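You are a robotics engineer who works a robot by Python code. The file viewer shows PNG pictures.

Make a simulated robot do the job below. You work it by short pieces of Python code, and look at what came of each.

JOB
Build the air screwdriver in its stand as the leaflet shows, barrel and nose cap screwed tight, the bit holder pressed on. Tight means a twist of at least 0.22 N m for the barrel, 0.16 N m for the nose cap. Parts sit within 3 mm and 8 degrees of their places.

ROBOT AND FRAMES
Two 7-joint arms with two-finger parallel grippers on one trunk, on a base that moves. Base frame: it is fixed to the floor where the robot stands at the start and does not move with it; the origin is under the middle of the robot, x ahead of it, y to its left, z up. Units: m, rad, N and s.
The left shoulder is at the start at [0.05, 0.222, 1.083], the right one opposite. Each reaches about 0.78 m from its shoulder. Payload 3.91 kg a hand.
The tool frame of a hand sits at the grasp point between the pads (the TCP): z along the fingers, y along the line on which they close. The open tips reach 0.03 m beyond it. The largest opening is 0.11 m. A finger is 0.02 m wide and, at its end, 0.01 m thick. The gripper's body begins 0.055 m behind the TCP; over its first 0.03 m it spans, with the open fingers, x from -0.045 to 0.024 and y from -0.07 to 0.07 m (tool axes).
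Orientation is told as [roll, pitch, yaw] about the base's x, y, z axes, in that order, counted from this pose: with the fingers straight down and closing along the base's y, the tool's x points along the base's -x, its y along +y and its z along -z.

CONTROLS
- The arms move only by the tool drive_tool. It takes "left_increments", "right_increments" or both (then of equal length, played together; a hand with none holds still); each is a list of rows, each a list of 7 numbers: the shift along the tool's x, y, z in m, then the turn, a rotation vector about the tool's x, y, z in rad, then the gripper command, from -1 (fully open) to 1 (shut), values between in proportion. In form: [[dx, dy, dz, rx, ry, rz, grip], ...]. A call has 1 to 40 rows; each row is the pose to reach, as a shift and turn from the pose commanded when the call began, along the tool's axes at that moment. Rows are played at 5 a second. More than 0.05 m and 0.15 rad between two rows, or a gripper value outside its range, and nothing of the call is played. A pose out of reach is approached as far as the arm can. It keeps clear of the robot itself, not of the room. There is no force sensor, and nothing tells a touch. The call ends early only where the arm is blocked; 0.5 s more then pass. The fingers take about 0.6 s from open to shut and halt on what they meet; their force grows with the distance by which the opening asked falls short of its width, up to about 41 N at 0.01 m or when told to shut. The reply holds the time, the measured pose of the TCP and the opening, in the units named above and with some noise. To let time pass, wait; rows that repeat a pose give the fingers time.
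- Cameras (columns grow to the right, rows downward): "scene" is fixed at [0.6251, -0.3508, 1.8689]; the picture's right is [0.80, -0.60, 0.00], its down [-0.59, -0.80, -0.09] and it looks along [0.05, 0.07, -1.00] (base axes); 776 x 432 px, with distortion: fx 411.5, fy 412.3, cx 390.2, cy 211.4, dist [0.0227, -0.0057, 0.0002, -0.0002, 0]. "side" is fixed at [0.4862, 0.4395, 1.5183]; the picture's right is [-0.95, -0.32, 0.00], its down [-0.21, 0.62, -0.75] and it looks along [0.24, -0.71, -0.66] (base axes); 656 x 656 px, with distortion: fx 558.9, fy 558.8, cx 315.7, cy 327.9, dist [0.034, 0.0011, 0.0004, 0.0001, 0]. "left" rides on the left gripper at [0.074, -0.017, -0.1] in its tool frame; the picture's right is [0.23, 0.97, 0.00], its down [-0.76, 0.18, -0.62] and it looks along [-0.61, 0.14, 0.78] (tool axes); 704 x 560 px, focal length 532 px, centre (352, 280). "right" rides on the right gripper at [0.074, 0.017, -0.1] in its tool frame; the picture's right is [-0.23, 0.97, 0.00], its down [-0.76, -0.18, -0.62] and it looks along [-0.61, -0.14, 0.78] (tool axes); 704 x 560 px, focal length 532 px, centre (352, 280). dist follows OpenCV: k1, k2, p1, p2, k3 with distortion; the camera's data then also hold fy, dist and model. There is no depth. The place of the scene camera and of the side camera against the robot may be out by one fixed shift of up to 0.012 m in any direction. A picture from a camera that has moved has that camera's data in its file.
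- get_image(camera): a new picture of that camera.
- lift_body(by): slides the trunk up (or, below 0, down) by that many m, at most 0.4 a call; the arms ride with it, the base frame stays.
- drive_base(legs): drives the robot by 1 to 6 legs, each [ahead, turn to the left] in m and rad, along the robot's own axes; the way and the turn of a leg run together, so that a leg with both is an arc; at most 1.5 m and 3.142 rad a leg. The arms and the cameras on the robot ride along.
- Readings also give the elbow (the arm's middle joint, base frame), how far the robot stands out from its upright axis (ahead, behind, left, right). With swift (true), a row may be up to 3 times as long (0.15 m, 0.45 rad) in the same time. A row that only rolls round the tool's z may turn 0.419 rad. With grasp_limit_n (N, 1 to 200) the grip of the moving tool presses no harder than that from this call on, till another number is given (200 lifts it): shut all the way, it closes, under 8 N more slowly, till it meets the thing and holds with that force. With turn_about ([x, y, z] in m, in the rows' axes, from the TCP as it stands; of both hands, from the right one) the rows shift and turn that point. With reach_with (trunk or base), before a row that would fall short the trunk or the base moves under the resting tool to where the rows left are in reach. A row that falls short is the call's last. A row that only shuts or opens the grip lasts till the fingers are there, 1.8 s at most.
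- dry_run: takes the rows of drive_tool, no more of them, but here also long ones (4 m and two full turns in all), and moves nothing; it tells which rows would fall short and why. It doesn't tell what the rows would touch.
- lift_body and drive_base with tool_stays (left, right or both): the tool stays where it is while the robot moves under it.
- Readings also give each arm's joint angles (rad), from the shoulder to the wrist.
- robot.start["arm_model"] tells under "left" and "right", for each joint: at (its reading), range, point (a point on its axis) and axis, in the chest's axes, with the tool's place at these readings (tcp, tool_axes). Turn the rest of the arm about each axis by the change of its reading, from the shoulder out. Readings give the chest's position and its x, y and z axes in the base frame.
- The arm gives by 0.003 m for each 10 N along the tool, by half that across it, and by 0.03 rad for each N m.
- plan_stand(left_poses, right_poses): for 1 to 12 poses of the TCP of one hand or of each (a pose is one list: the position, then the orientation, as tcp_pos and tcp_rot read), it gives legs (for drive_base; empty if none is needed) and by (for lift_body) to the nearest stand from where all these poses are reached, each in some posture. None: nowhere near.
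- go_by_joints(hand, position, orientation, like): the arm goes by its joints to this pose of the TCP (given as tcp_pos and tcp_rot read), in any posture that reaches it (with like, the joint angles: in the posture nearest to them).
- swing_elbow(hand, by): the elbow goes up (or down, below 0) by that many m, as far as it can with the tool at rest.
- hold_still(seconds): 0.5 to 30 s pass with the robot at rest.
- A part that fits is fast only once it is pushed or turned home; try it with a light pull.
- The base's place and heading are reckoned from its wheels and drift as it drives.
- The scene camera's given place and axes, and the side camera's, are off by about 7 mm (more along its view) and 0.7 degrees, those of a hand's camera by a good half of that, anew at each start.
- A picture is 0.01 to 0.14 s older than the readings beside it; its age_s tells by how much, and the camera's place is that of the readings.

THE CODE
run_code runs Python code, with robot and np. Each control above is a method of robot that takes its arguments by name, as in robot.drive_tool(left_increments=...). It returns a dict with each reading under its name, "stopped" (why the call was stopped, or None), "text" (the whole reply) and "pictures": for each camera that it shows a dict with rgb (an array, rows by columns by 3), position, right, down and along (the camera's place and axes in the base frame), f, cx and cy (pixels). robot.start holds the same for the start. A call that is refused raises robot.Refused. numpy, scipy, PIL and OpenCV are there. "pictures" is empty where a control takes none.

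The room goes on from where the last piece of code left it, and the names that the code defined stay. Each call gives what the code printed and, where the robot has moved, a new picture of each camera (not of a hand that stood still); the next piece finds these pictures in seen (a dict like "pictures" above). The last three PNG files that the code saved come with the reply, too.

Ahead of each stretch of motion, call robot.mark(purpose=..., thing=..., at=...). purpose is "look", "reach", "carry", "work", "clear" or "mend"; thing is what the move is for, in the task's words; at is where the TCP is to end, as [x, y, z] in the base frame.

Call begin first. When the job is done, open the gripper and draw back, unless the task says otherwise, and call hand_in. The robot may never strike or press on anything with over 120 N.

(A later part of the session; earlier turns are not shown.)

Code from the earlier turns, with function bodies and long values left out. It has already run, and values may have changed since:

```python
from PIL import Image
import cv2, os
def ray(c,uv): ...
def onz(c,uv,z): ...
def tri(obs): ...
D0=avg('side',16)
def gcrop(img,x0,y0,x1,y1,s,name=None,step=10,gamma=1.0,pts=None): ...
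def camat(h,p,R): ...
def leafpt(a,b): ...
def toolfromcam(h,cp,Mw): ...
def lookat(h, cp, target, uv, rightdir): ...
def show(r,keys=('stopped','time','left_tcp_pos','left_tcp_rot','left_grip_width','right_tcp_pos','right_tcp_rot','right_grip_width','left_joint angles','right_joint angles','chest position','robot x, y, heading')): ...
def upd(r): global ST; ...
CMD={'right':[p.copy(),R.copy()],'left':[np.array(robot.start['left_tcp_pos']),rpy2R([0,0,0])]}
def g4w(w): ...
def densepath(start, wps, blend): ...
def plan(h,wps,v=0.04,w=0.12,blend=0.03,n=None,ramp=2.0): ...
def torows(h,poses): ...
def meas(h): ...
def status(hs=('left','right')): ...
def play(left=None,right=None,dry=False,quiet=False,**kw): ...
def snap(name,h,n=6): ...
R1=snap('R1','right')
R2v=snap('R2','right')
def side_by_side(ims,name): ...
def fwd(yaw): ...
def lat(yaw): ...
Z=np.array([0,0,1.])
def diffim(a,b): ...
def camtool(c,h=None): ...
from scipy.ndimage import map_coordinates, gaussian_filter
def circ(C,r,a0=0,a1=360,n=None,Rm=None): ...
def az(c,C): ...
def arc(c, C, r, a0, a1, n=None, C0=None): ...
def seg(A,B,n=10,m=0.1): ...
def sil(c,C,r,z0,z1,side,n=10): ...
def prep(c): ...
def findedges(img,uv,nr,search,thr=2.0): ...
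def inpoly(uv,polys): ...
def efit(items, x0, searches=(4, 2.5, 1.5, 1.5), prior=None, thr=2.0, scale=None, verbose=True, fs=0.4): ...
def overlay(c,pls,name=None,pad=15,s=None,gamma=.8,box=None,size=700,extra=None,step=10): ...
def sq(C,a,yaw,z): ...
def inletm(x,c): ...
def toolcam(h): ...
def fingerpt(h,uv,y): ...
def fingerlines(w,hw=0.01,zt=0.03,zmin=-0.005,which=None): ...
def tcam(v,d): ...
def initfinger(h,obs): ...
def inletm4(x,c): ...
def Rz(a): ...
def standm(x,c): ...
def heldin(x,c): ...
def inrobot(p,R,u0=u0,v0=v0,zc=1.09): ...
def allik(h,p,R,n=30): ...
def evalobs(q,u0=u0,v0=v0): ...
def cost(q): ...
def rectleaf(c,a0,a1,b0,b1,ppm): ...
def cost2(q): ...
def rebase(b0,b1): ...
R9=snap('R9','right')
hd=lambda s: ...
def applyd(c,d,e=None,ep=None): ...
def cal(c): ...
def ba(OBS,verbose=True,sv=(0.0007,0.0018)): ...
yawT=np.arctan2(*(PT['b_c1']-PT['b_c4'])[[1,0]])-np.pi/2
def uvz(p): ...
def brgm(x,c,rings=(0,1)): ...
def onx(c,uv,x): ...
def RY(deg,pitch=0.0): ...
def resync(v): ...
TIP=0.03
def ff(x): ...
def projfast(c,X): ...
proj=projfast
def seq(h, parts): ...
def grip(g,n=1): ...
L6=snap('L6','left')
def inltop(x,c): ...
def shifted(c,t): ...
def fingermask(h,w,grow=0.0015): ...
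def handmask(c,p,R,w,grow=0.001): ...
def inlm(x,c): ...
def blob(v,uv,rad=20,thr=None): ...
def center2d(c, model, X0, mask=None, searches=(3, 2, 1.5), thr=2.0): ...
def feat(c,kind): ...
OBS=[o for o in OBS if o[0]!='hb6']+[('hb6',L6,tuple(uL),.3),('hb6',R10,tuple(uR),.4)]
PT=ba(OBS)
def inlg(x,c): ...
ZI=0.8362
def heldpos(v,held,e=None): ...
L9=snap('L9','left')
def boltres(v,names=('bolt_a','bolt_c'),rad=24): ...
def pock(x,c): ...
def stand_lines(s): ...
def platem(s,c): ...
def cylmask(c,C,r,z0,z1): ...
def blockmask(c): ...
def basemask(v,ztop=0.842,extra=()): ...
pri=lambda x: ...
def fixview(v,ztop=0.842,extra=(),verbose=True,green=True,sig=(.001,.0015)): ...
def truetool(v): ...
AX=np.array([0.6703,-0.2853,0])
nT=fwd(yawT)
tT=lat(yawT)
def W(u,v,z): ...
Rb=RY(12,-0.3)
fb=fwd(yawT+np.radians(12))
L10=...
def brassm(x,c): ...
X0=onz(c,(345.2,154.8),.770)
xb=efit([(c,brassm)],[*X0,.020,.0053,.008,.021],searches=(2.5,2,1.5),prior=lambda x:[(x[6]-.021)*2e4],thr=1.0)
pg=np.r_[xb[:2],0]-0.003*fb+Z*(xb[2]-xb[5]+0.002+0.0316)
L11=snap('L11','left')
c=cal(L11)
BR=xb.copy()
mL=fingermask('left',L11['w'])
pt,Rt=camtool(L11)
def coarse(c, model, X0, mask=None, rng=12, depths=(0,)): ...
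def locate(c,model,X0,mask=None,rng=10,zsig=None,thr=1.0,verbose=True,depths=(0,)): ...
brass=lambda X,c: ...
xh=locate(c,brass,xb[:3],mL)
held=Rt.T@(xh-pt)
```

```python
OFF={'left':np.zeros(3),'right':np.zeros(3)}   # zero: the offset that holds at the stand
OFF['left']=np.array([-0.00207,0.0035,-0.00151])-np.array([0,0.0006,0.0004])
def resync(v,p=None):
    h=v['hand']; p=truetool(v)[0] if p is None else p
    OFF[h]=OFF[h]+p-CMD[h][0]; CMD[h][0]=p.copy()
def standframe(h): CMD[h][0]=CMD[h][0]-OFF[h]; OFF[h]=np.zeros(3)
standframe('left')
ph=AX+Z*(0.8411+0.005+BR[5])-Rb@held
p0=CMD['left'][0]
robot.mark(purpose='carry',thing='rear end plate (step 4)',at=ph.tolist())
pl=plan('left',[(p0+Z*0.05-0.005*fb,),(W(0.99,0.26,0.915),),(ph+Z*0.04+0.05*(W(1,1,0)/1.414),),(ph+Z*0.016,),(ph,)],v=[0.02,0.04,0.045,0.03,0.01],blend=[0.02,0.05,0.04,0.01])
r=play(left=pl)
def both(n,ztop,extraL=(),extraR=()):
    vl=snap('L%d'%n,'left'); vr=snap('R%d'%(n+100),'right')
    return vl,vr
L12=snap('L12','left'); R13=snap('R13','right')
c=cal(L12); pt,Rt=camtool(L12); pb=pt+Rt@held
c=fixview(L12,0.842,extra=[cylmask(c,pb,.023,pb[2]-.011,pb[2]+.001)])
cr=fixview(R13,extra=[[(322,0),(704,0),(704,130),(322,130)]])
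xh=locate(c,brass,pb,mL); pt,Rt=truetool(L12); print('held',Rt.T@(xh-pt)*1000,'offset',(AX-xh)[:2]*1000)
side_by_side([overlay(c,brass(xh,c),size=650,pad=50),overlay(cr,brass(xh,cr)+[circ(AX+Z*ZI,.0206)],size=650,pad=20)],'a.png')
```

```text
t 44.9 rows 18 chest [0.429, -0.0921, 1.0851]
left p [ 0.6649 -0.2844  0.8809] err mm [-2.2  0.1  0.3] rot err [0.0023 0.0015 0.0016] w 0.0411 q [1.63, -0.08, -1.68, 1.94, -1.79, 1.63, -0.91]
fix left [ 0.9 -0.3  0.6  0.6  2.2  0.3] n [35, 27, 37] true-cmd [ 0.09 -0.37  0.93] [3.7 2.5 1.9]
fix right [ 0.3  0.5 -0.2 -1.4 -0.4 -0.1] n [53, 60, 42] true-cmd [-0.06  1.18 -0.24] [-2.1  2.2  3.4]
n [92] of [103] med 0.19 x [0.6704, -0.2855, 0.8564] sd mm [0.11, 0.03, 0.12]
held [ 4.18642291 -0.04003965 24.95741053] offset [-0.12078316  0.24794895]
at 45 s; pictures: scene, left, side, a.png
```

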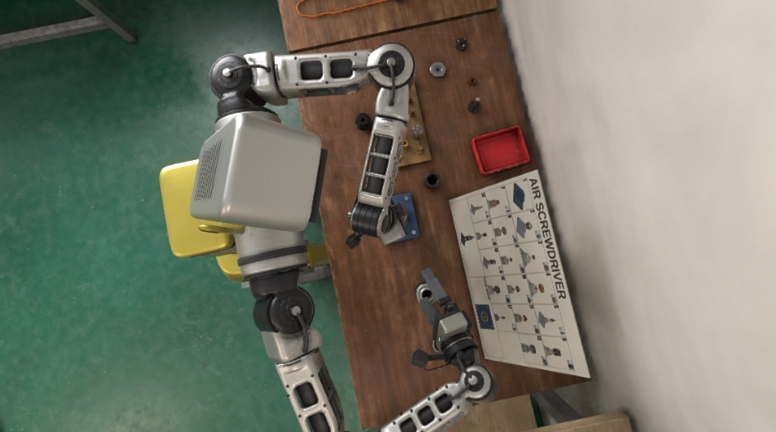

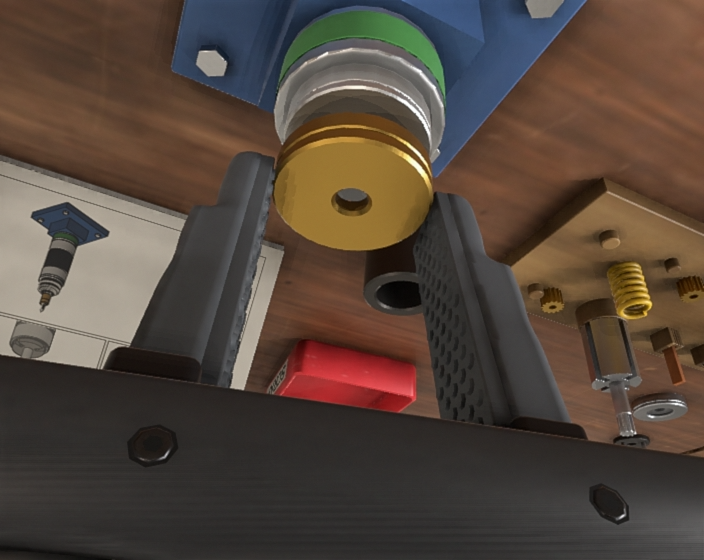

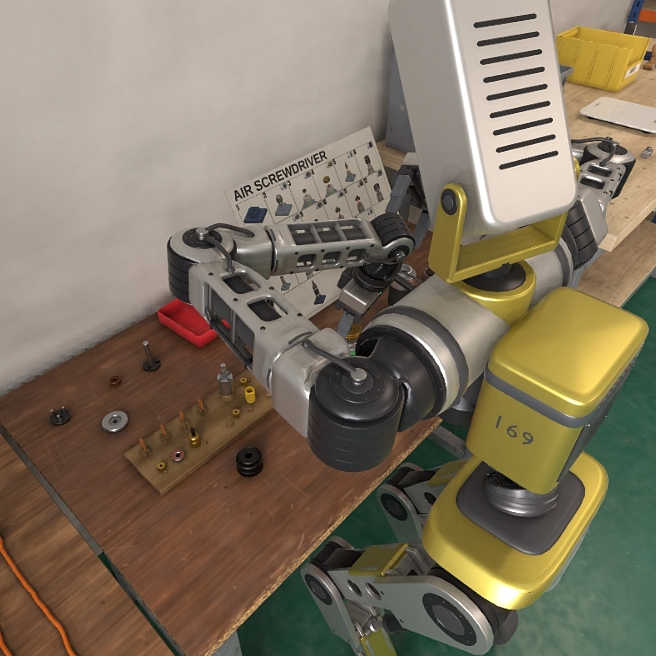

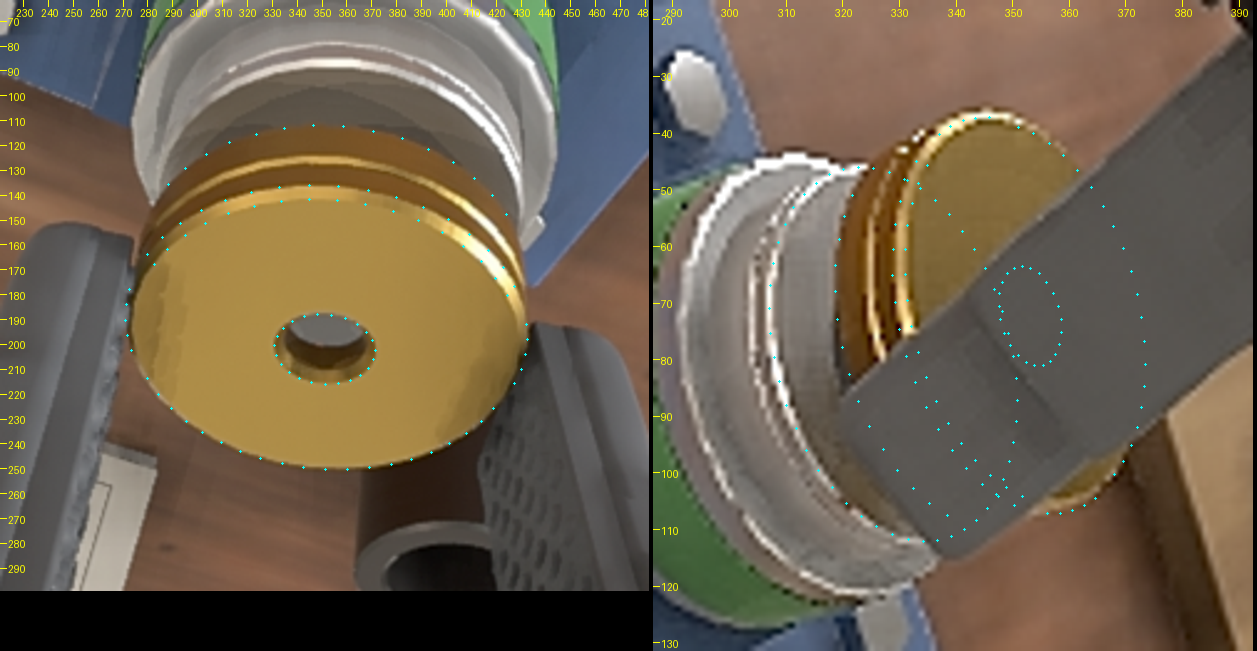

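```python
p1=CMD['left'][0]+np.r_[(AX-xh)[:2],0]+0.0003*nT-Z*0.0104
robot.mark(purpose='carry',thing='rear end plate (step 4)',at=p1.tolist())
r=play(left=seq('left',[dict(wps=[(p1,)],v=0.003,ramp=1)]))
L13=snap('L13','left'); c=cal(L13); pt,Rt=camtool(L13); pb=pt+Rt@held
c=fixview(L13,0.842,extra=[cylmask(c,pb,.023,pb[2]-.011,pb[2]+.001)])
xh=locate(c,brass,pb,mL); pt,Rt=truetool(L13); print('held',Rt.T@(xh-pt)*1000,'offset',(AX+Z*ZI-xh)*1000)
if xh[2]<0.8472:
    p2=p1+Z*0.022
    robot.mark(purpose='clear',thing='rear end plate (step 4)',at=p2.tolist())
    r=play(left=seq('left',[grip(g4w(0.052),2),dict(wps=[(p2,None,g4w(0.06))],v=0.012,ramp=1)]))
    L14=snap('L14','left'); R14=snap('R14','right')
    c=fixview(L14,0.847); cr=fixview(R14,0.847,extra=[[(335,0),(704,0),(704,130),(335,130)]])
    xh=locate(c,brass,AX+Z*0.8457); print('offset',(AX+Z*ZI-xh)*1000)
    side_by_side([overlay(c,brass(xh,c),size=650,pad=50),overlay(cr,brass(xh,cr),size=650,pad=20)],'a.png')
```

```text
t 46.1 rows 5 chest [0.4289, -0.0921, 1.0851]
left p [ 0.6658 -0.285   0.8707] err mm [-1.5 -0.6  0.5] rot err [ 0.0019 -0.0004  0.0016] w 0.0411 q [1.61, -0.08, -1.71, 1.93, -1.82, 1.61, -0.91]
fix left [ 0.  -0.6  1.2  0.3  1.5  1.4] n [37, 33, 37] true-cmd [ 0.37 -0.55  0.89] [3.2 2.3 1.6]
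n [92] of [103] med 0.19 x [0.671, -0.2856, 0.8459] sd mm [0.11, 0.03, 0.12]
held [ 4.09751868e+00 -2.36471958e-02  2.50829576e+01] offset [-0.68500735  0.32346584 -9.68375341]
t 48.1 rows 5 chest [0.4289, -0.0921, 1.0851]
left p [ 0.6647 -0.2834  0.8904] err mm [-2.6  1.  -1.8] rot err [ 0.0023  0.0015 -0.0004] w 0.06 q [1.65, -0.08, -1.66, 1.95, -1.77, 1.64, -0.92]
fix left [ 0.9  0.1 -0.2  0.1  0.2 -0.2] n [32, 18, 29] true-cmd [-0.36  0.62 -0.13] [ 4.   0.6 -0.5]
fix right [ 0.2  0.5 -0.2 -1.3 -0.6  0. ] n [53, 63, 42] true-cmd [-0.14  1.17 -0.22] [-2.   2.1  3.5]
n [102] of [103] med 0.23 x [0.6709, -0.2857, 0.8458] sd mm [0.1, 0.03, 0.14]
offset [-0.5928307   0.39904163 -9.60049081]
at 48 s; pictures: scene, left, side, a.png
```

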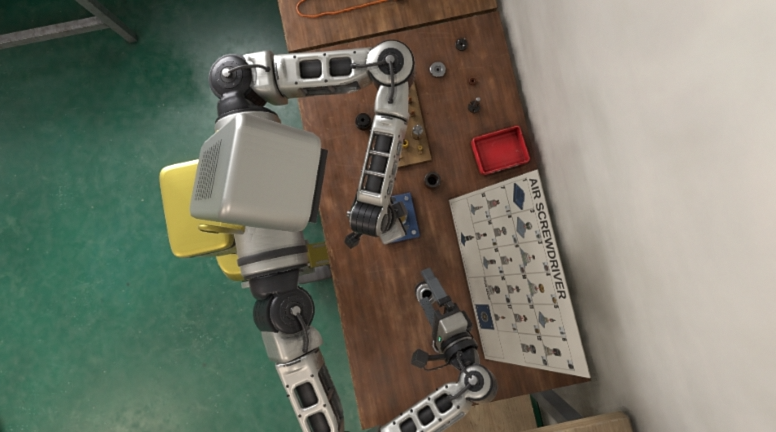

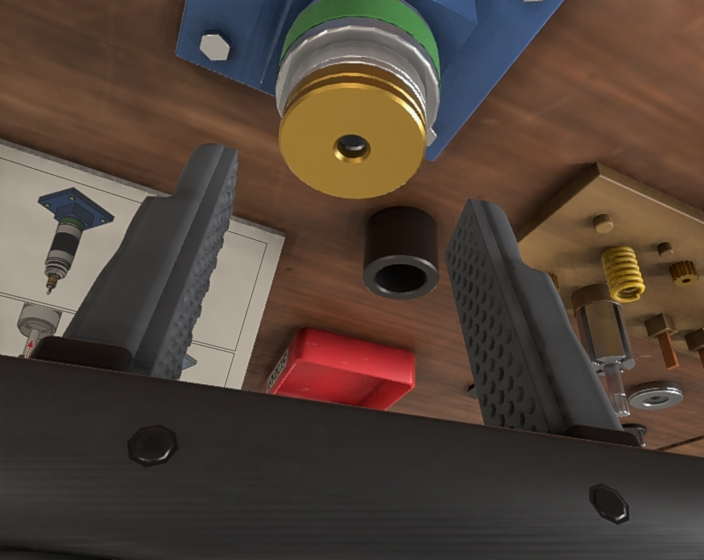

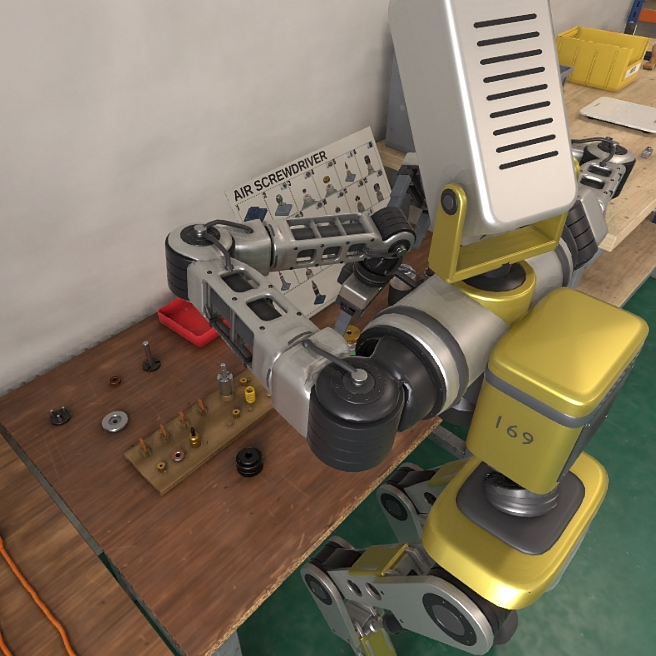

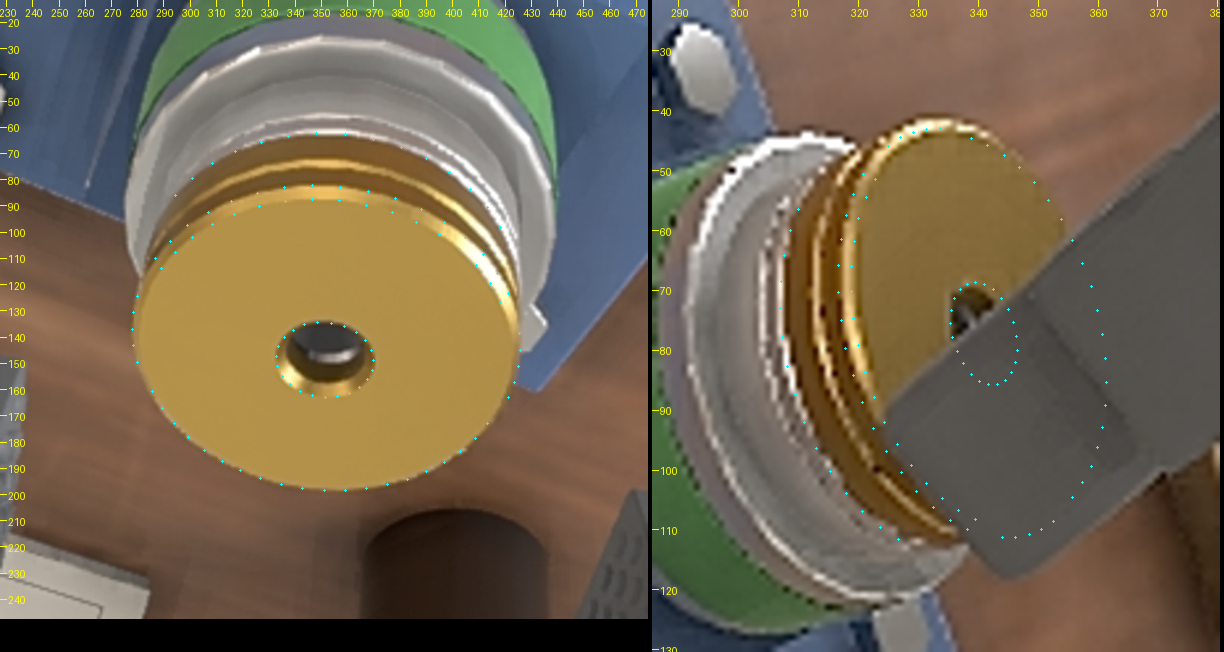

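```python
c1=cal(R1); c2=cal(R2v)
def lp(c,a0,a1,b0,b1,s=12): return Image.fromarray(rectleaf(c,a0,a1,b0,b1,s))
side_by_side([lp(c1,25,65,125,172),lp(c1,90,130,125,172),lp(c1,80,135,60,108,9)],'a.png')
side_by_side([lp(c1,225,265,125,172),lp(c1,295,332,125,172),lp(c1,358,398,125,172)],'b.png')
side_by_side([gcrop(L12['rgb'],560,285,670,450,5.5,gamma=.7),gcrop(R9['rgb'],425,105,515,160,9,gamma=.7)],'c.png')
```

```text
at 48 s; pictures: a.png, b.png, c.png
```

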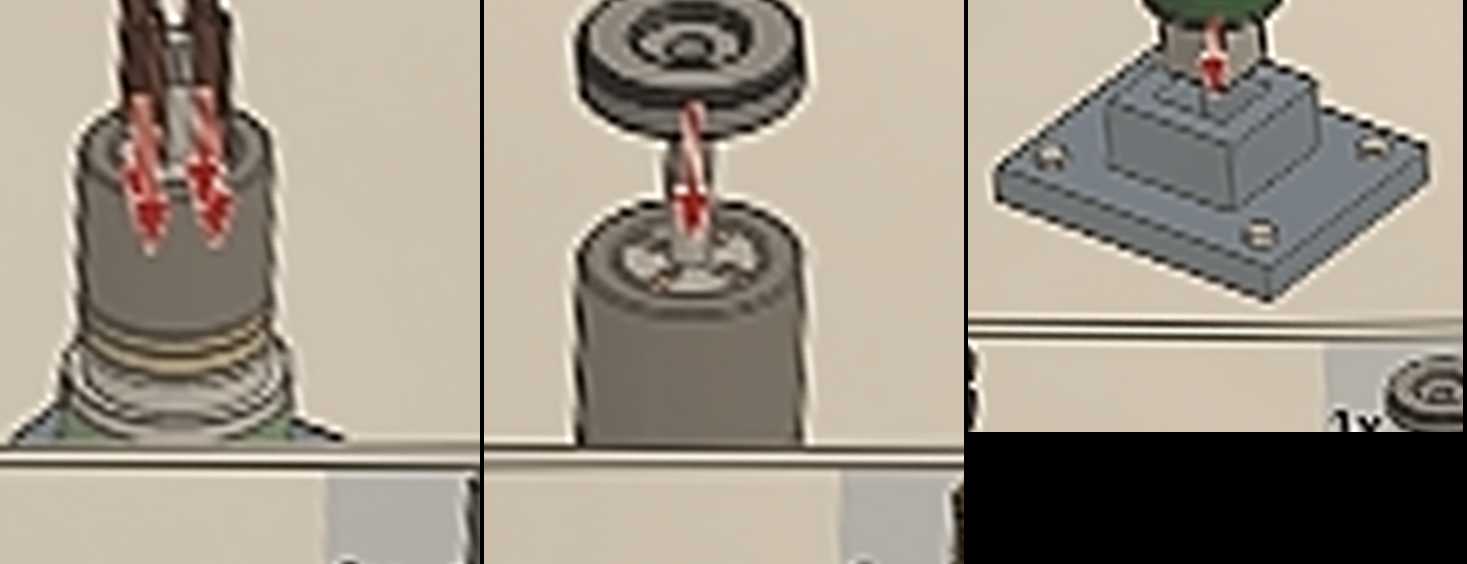

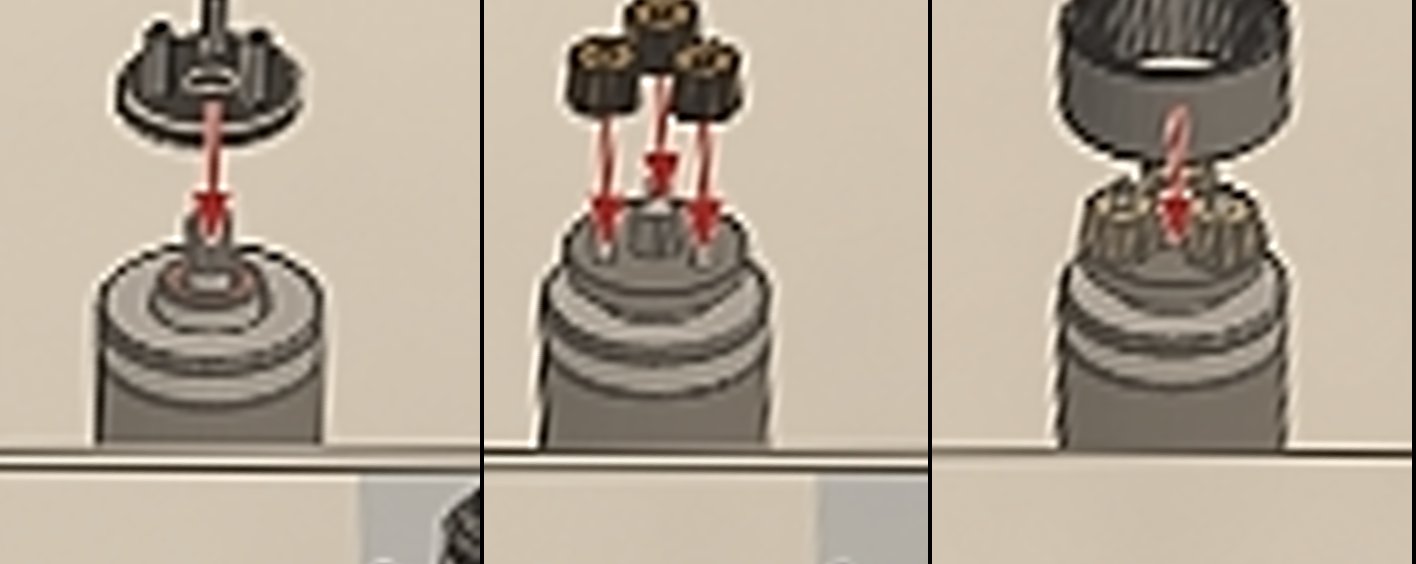

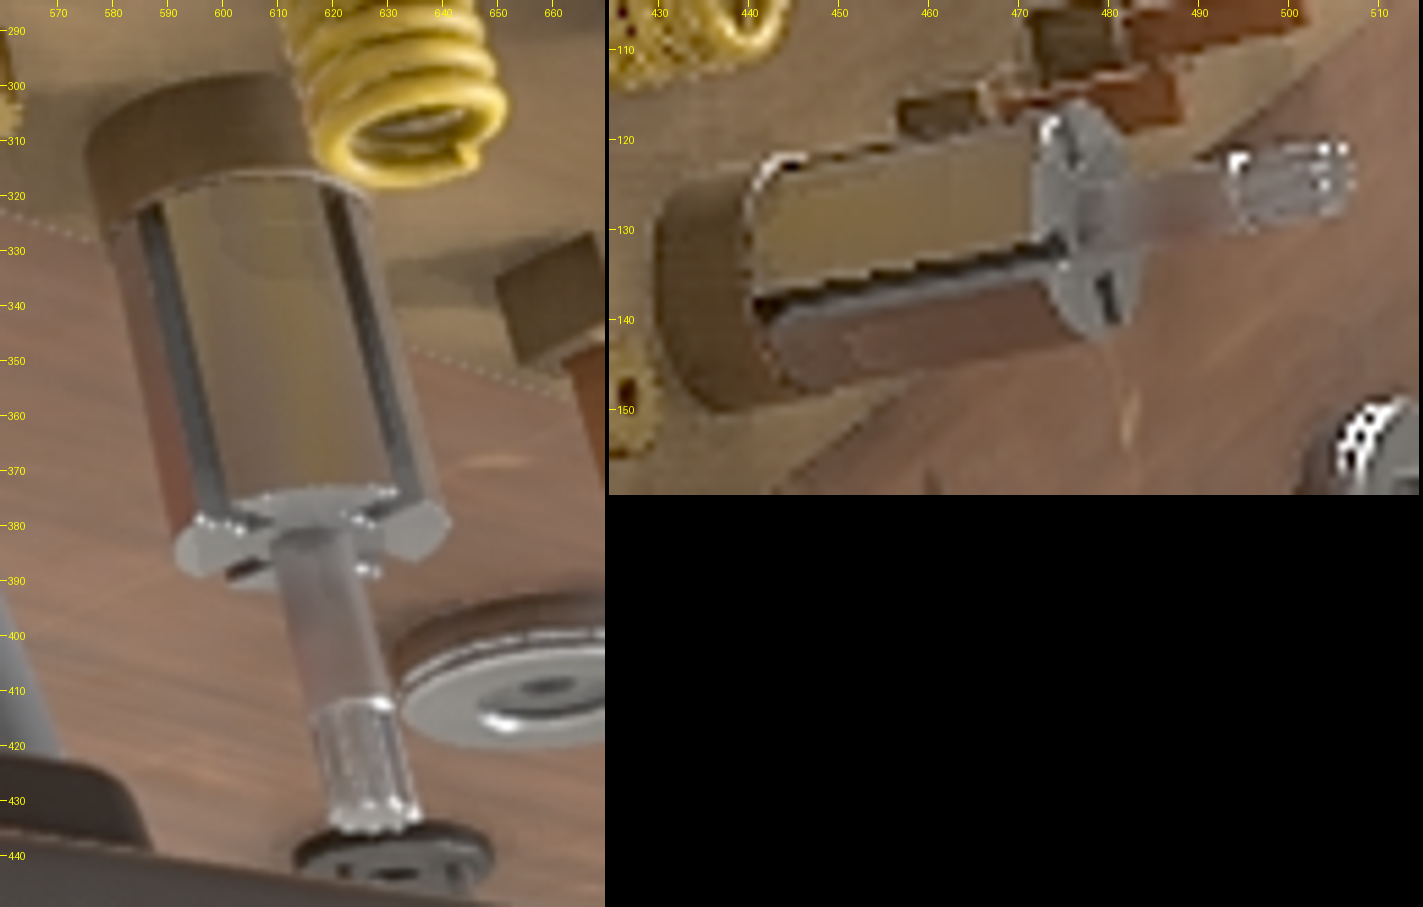

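```python
ZB=0.8460
cA=cal(L12); cB=cal(R9)
print('rotor top',uvz(tri([(cA,(627.5,432.5)),(cB,(506,124.3))])[0]),'body top',uvz(tri([(cA,(616,382.3)),(cB,(477.3,128.8))])[0]))
ro=np.r_[PT['rotortop'][:2],0]
ph=ro+Z*(0.829+TIP)
robot.mark(purpose='reach',thing='rotor (step 5)',at=ph.tolist())
pl=plan('left',[(W(0.76,0.13,0.912),RY(6,-0.12),g4w(.045)),(ro+Z*0.902-0.012*nT,RY(0),g4w(.038)),(ph+Z*.014,RY(0)),(ph,RY(0))],v=[0.04,0.04,0.02,0.012],blend=[0.04,0.015,0.005])
r=play(left=pl); L15=snap('L15','left'); c=cal(L15)
overlay(c,[circ(ro+Z*.819,.012),circ(ro+Z*.8486,.004)],'a.png',pad=70,size=1000)
```

```text
rotor top [0.8293 0.2359 0.8473] body top [0.8278 0.2341 0.8186]
t 50.8 rows 11 chest [0.4289, -0.0921, 1.0851]
left p [ 0.8474 -0.1353  0.8594] err mm [-2.9  1.9  0.4] rot err [-0.0001  0.0022 -0.0016] w 0.0381 q [1.51, 0.71, -1.62, 1.96, -1.65, 1.5, -1.9]
at 51 s; pictures: scene, left, side, a.png
```

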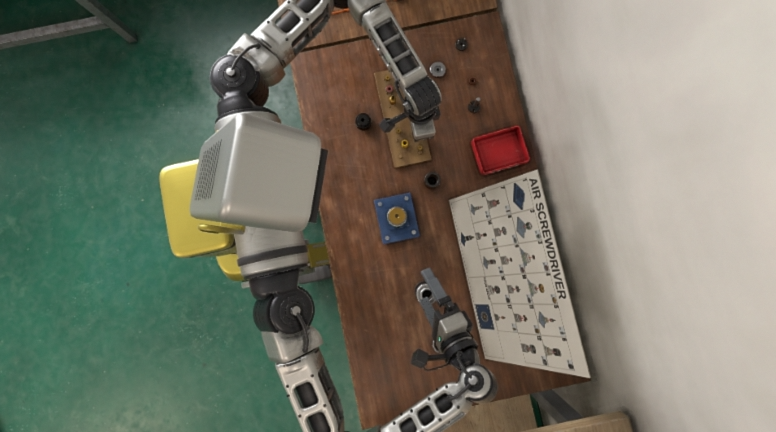

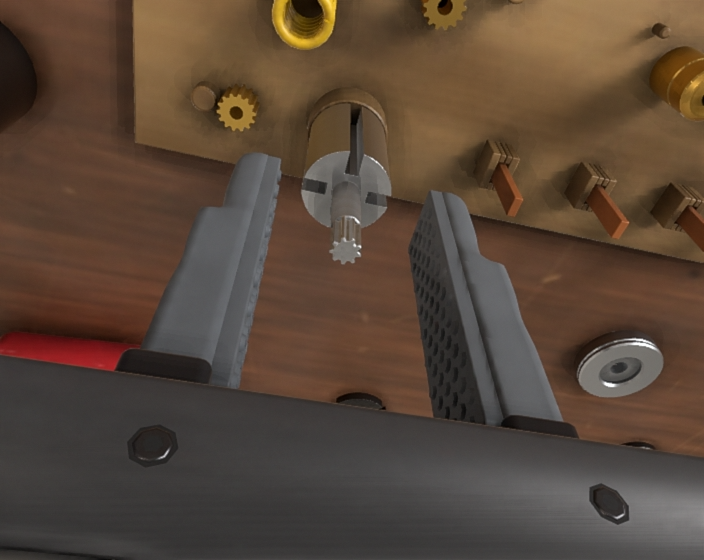

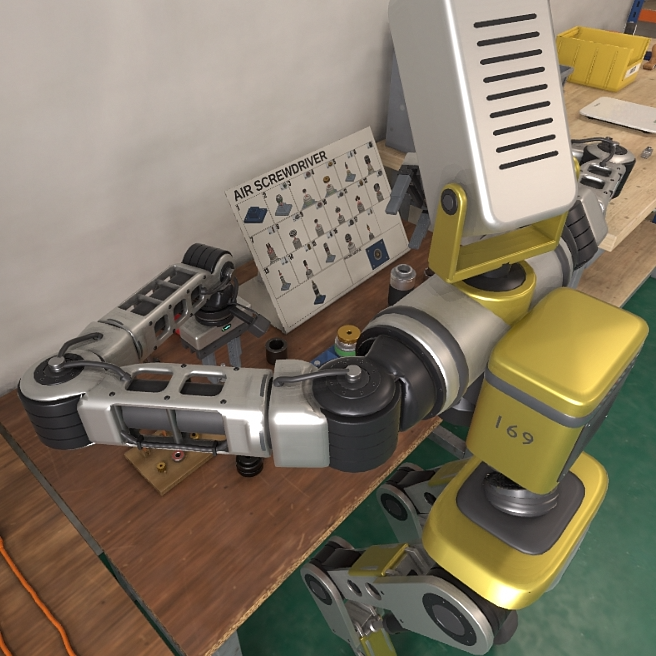

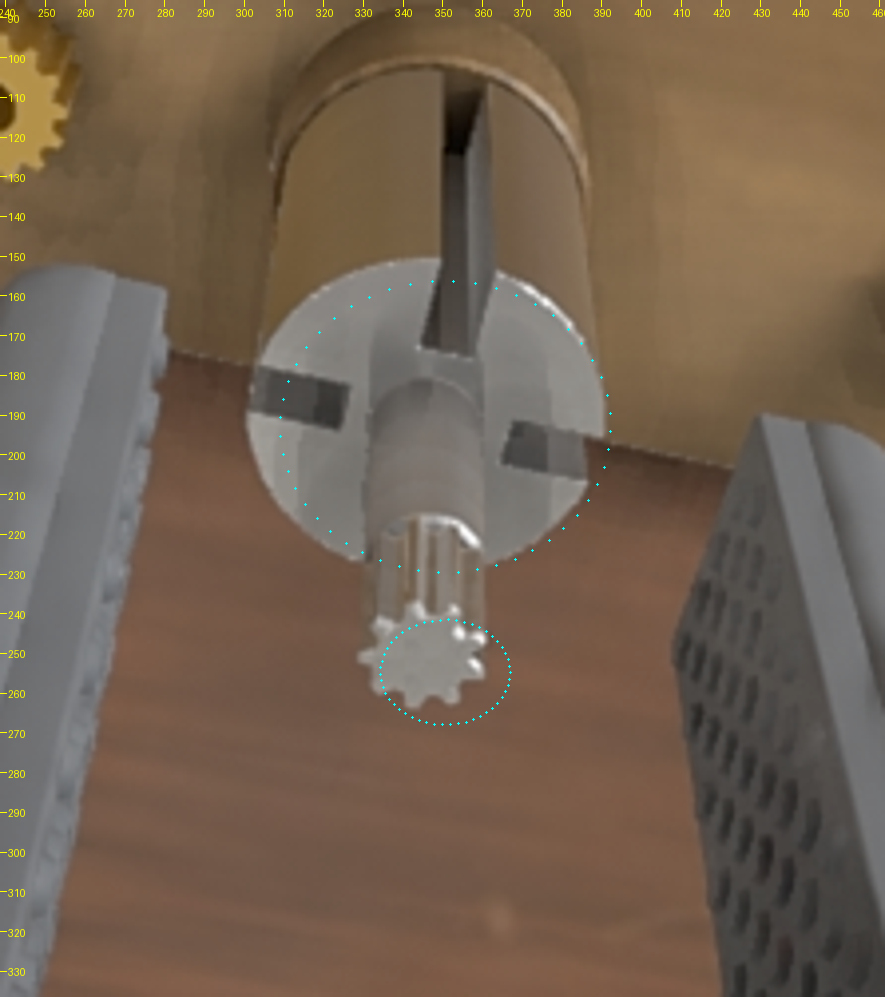

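```python
def rotface(C,yaw,ro=.013,ws=.002,ri=.006,slots=(0,1,2,3),rim=(0,1,2,3)):
    L=[]
    for k in rim:
        a=np.degrees(yaw)+90*k; L.append(circ(C,ro,a+14,a+76,9))
    for k in slots:
        f,l=fwd(yaw+k*np.pi/2),lat(yaw+k*np.pi/2)
        L+=[seg(C+f*ri+s*l*ws,C+f*(ro-.0003)+s*l*ws,5,.15) for s in(-1,1)]+[seg(C+f*ri-l*ws,C+f*ri+l*ws,3,.25)]
    return L
X0=onz(c,(346,189.7),.819)
shm=[[(328,176),(364,176),(364,270),(326,270)]]
xr=efit([(c,lambda x,c:rotface(np.r_[x[:2],.819],x[2],*x[3:],slots=(1,2,3)),shm)],[*X0[:2],yawT,.013,.002,.006],searches=(3,2,1.5),scale=[1e-3,1e-3,.02,1e-3,1e-3,1e-3],thr=1.0)
print(np.degrees(xr[2]-yawT))
ub=proj(c,np.r_[xr[:2],.819])
for v in (L6,L9,L12,L14): v.pop('e',None)
OBS=[o for o in OBS if o[0]!='rotortop' or o[1] is not D0]
OBS+=[('rotbody',L15,tuple(ub),.4),('rotbody',R9,(477.3,128.8),.6),('rotbody',L12,(616,382.3),.6),('rotortop',L15,(345,250.7),.5),('rotortop',L12,(627.5,432.5),.7),('steelplate',L15,(620,367),.7),('b_c3',L15,(134.5,142),.8),('gear3',L15,(236.8,112.5),.6)]
for v in (L12,):
    fixview(v,0.842,extra=[cylmask(cal(v),AX,.023,.845,.858)],verbose=False); cc=cal(v)
    OBS+=[(k,v,tuple(proj(cc,PT[k])),.4) for k in('bolt_a','bolt_c','sc_c')]
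gcrop(L15['rgb'],180,0,704,280,2.8,'a.png',gamma=.7,step=20)
PT=ba(OBS)
for k in ['rotbody','rotortop','gear3','vane1','b_c3','inl_top','brg1']: print(k,uvz(PT[k]))
c=cal(L15)
```

```text
n [71] of [75] med 0.13 x [0.8493, -0.1384, -0.4374, 0.013, 0.0019, 0.006] sd mm [0.03, 0.03, 2.96, 0.03, 0.03, 0.05]
-0.05464346128741348
left [ 0.4 -1.8  3.8 -0.7  4.8  0.1]
right [-0.   2.1 -8.8  1.8  3.2  4.8]
EP [ 0.4 -2.1 -7.8] rms 0.45
['L4'] [ 0.2 -0.1  0.4  0.2 -0.2  0.4]
['L6'] [-0.2 -0.1  0.2 -0.9  0.4  0.9]
['R10'] [-0.2 -0.  -0.1  0.7  0.2 -0.7]
['L15'] [-0.2  0.3  0.1  0.8  0.1 -0.7]
['L12'] [ 0.3 -0.2  0.3  0.  -0.8 -0.1]
rotbody [0.8278 0.2338 0.8192]
rotortop [0.8277 0.2337 0.8481]
gear3 [0.8281 0.1961 0.7798]
vane1 [0.8286 0.2907 0.8045]
b_c3 [0.8519 0.1594 0.7701]
inl_top [0.728  0.0248 0.836 ]
brg1 [0.7828 0.3737 0.7768]
at 51 s; pictures: a.png
```

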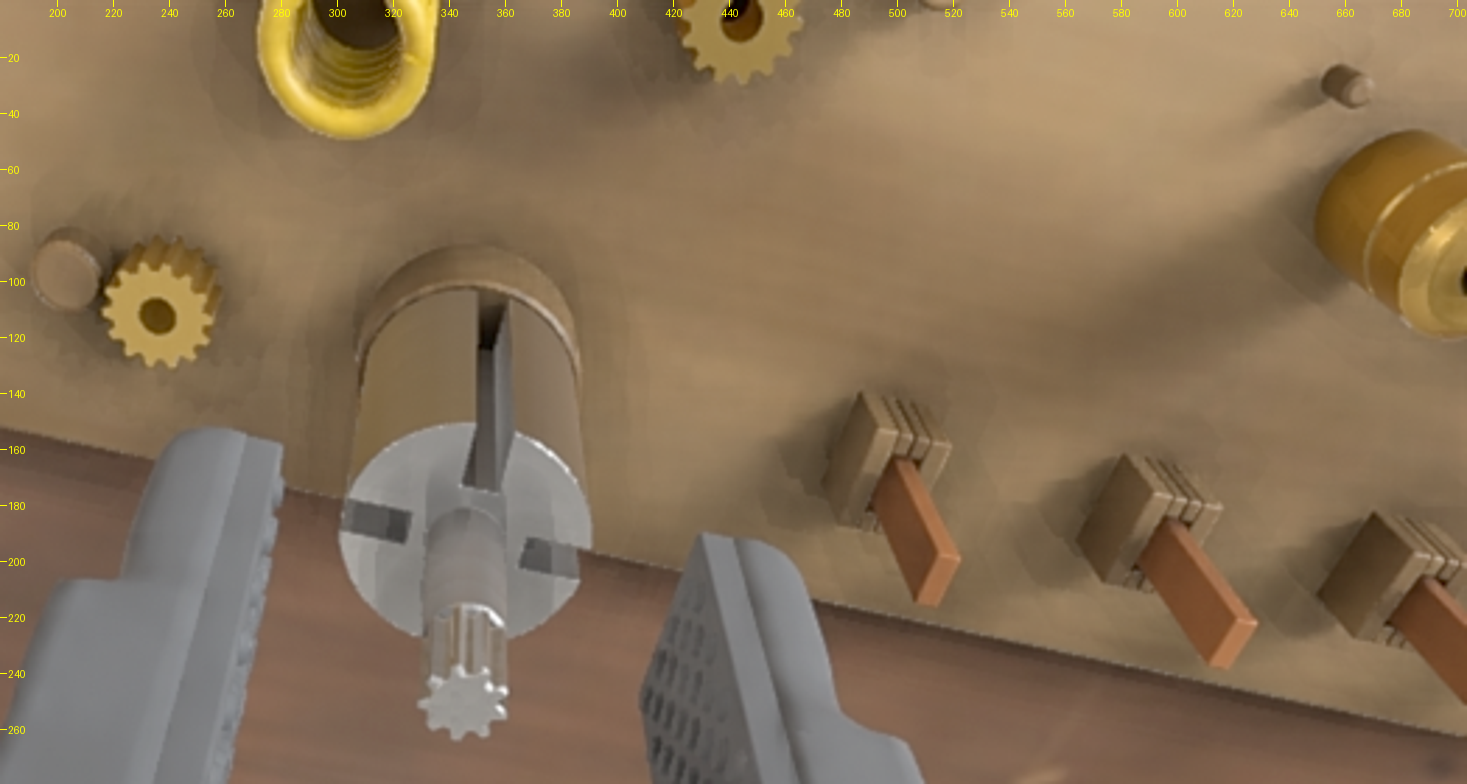

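```python
resync(L15)
ro=np.r_[PT['rotbody'][:2],0]; pg=ro+Z*(0.801+TIP)
print('shift',((pg-CMD['left'][0])*1000).round(1))
robot.mark(purpose='reach',thing='rotor (step 5)',at=pg.tolist())
r=play(left=seq('left',[dict(wps=[(pg+Z*0.016,),(pg,None,g4w(0.034))],v=0.008,blend=0.004),grip(None),grip(1.0)]),grasp_limit_n=20)
L16=snap('L16','left'); c=cal(L16); mL=fingermask('left',L16['w'])
def shaftmask(c,C,h=0.030): return cylmask(c,C,.0048,C[2],C[2]+h)
rot=lambda X,c: rotface(X,yawT,slots=(1,2,3))
xh=locate(c,rot,ro+Z*.8192,mL+[shaftmask(c,ro+Z*.8192)],zsig=0.0005)
pt,Rt=camtool(L16); held=Rt.T@(xh-pt); print('held',held*1000,pt-CMD['left'][0])
standframe('left')
R_=CMD['left'][1]; p0=CMD['left'][0]
ph=AX+Z*(ZB+0.005+0.013+0.0355)-R_@held
if 0.023<L16['w']<0.027:
    robot.mark(purpose='carry',thing='rotor (step 5)',at=ph.tolist())
    pl=plan('left',[(p0+Z*0.022,),(p0+Z*0.07,),(ph+Z*0.025+0.04*tT+0.015*nT,),(ph+Z*0.016,),(ph,)],v=[0.008,0.025,0.04,0.025,0.01],blend=[0,0.025,0.03,0.008])
    r=play(left=pl)
    L17=snap('L17','left'); R15=snap('R15','right')
    c=cal(L17); pt,Rt=camtool(L17); pb=pt+Rt@held
    c=fixview(L17,0.847,extra=[cylmask(c,pb,.0145,pb[2]-.036,pb[2]+.001),shaftmask(c,pb)])
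    cr=fixview(R15,0.847,extra=[[(345,0),(704,0),(704,130),(345,130)]])
    xh=locate(c,rot,truetool(L17)[0]+truetool(L17)[1]@held,mL+[shaftmask(c,pb)],zsig=0.0003); pt,Rt=truetool(L17); print('held',Rt.T@(xh-pt)*1000,'offset',(AX-xh)[:2]*1000)
    xbr=locate(c,brass,AX+Z*ZB,mL+[cylmask(c,pb,.0145,pb[2]-.036,pb[2]+.001)],zsig=0.0003,rng=3); print('plate',(xbr-AX)*1000)
    side_by_side([overlay(c,rot(xh,c)+brass(xbr,c),size=650,pad=30),overlay(cr,rot(xh,cr)+[circ(xh-Z*.0355,.013),circ(xh-Z*.0485,.004)]+brass(xbr,cr),size=800,pad=20)],'a.png')
```

```text
shift [  0.8  -0.7 -27.4]
t 52.9 rows 8 chest [0.4289, -0.0921, 1.0851]
left p [ 0.8477 -0.1366  0.8314] err mm [-1.3  1.4  0.4] rot err [ 0.0018  0.0014 -0.0016] w 0.025 q [1.48, 0.7, -1.68, 1.93, -1.7, 1.44, -1.9]
n [45] of [75] med 0.22 x [0.8494, -0.1363, 0.819] sd mm [0.16, 0.05, 0.24]
held [ 0.26800261 -0.02815932 11.85334089] [ 0.0006812   0.00160417 -0.00012594]
t 56.2 rows 15 chest [0.4293, -0.0909, 1.0891]
left p [ 0.6674 -0.2863  0.9115] err mm [-3.2 -0.9  0.1] rot err [ 0.0022  0.0023 -0.0016] w 0.025 q [1.63, 0.02, -1.58, 1.83, -1.51, 1.55, -1.33]
fix left [ 0.1  0.1 -0.4 -0.3 -0.4  0.9] n [43, 44, 32] true-cmd [-1.24 -1.56  0.44] [-0.6  0.5  0.2]
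fix right [ 0.3  0.7 -0.1 -1.8 -0.6 -0.1] n [54, 63, 42] true-cmd [-0.11  1.23 -0.14] [-2.5  1.9  3.3]
n [48] of [75] med 0.18 x [0.6691, -0.2869, 0.9] sd mm [0.13, 0.04, 0.2]
held [ 0.26792432 -0.04651816 11.82991955] offset [1.24986914 1.58588287]
n [57] of [103] med 0.19 x [0.6706, -0.2857, 0.8458] sd mm [0.1, 0.03, 0.3]
plate [ 3.42021888e-01 -3.91479684e-01  8.45785464e+02]
at 56 s; pictures: scene, left, side, a.png
```

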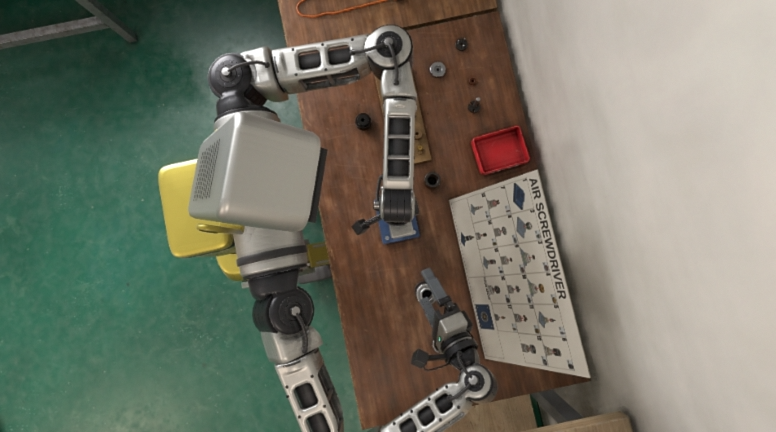

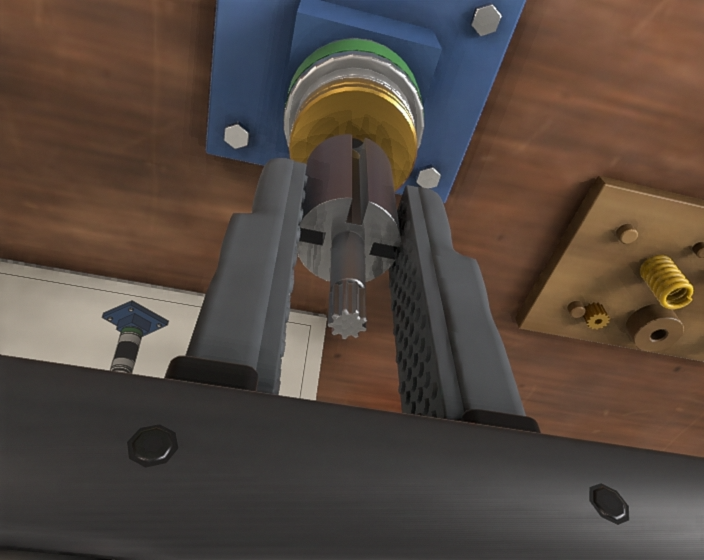

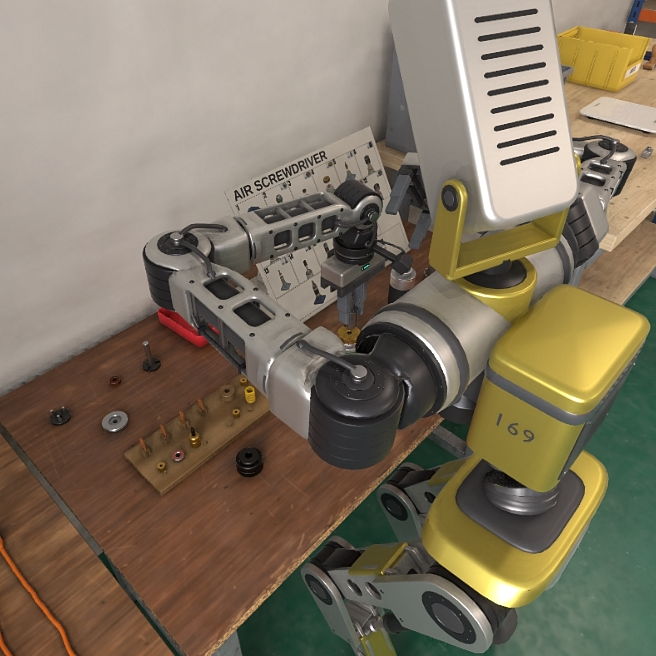

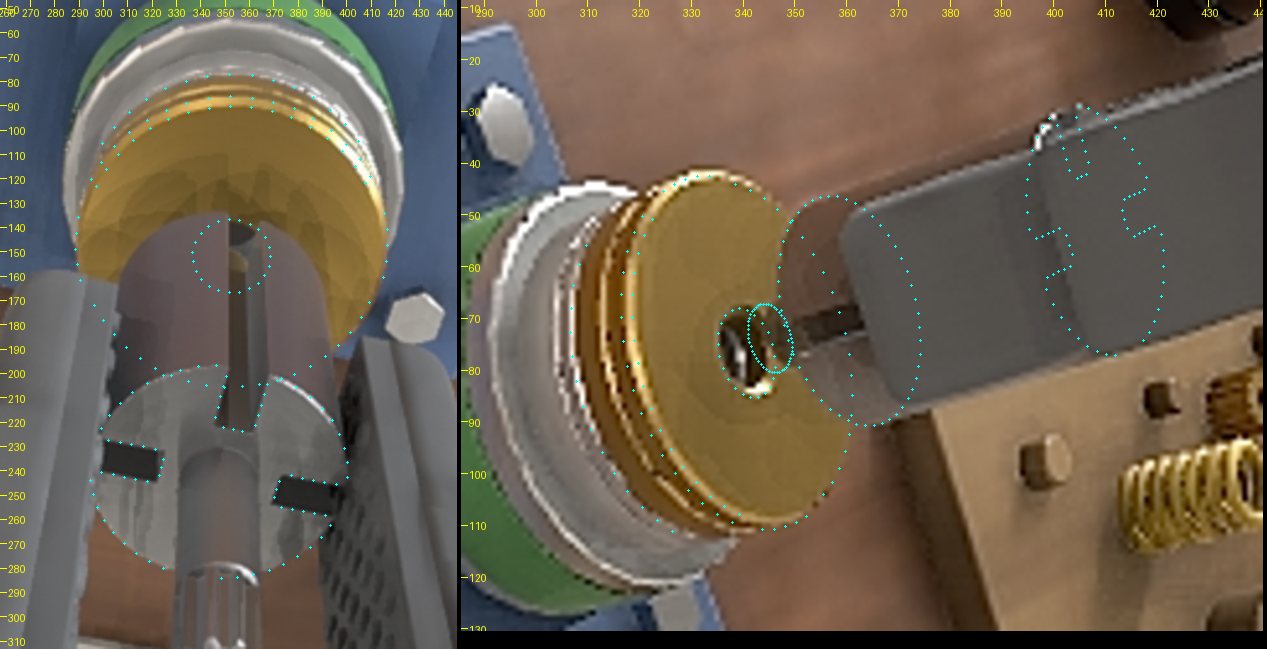

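```python
tg=(AX+xbr)[:2]/2
d=np.r_[tg-xh[:2],0]; p1=CMD['left'][0]+d-Z*0.004; p2=p1-Z*(xh[2]-0.004-ZB-0.0358)
robot.mark(purpose='carry',thing='rotor (step 5)',at=p2.tolist())
r=play(left=seq('left',[dict(wps=[(p1,),(p2,)],v=[0.002,0.004],blend=0.0005,ramp=1)]))
L18=snap('L18','left'); R16=snap('R16','right')
c=cal(L18); pt,Rt=camtool(L18); pb=pt+Rt@held
c=fixview(L18,0.847,extra=[cylmask(c,pb,.0145,pb[2]-.036,pb[2]+.001),shaftmask(c,pb)])
cr=fixview(R16,0.847,extra=[[(335,0),(704,0),(704,130),(335,130)]])
xh=locate(c,rot,truetool(L18)[0]+truetool(L18)[1]@held,mL+[shaftmask(c,pb)],zsig=0.0003); pt,Rt=truetool(L18); print('held',Rt.T@(xh-pt)*1000,'offset',(AX-xh)[:2]*1000)
side_by_side([overlay(c,rot(xh,c)+[circ(np.r_[xh[:2],ZB],.013)],size=650,pad=30),overlay(cr,[circ(np.r_[xh[:2],ZB],.013)]+rot(xh,cr),size=800,pad=20)],'a.png')
```

```text
t 57.9 rows 7 chest [0.4291, -0.0909, 1.0892]
left p [ 0.6692 -0.283   0.8941] err mm [-2.8  1.   0.9] rot err [-0.0019  0.0031 -0.0016] w 0.025 q [1.6, 0.03, -1.61, 1.84, -1.55, 1.52, -1.33]
fix left [ 1.2 -0.9  0.4 -0.  -0.6  0.2] n [44, 36, 34] true-cmd [-0.48 -0.38  0.95] [-2.8  0.8  0.5]
fix right [ 0.2  0.2 -0.5 -0.8 -1.2  0.1] n [53, 63, 42] true-cmd [-0.35  0.95 -0.32] [-1.5  1.2  3.5]
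n [44] of [75] med 0.23 x [0.6711, -0.2843, 0.8824] sd mm [0.14, 0.05, 0.21]
held [ 0.35249577 -0.07751284 11.71198256] offset [-0.83649526 -0.96544614]
at 58 s; pictures: scene, left, side, a.png
```

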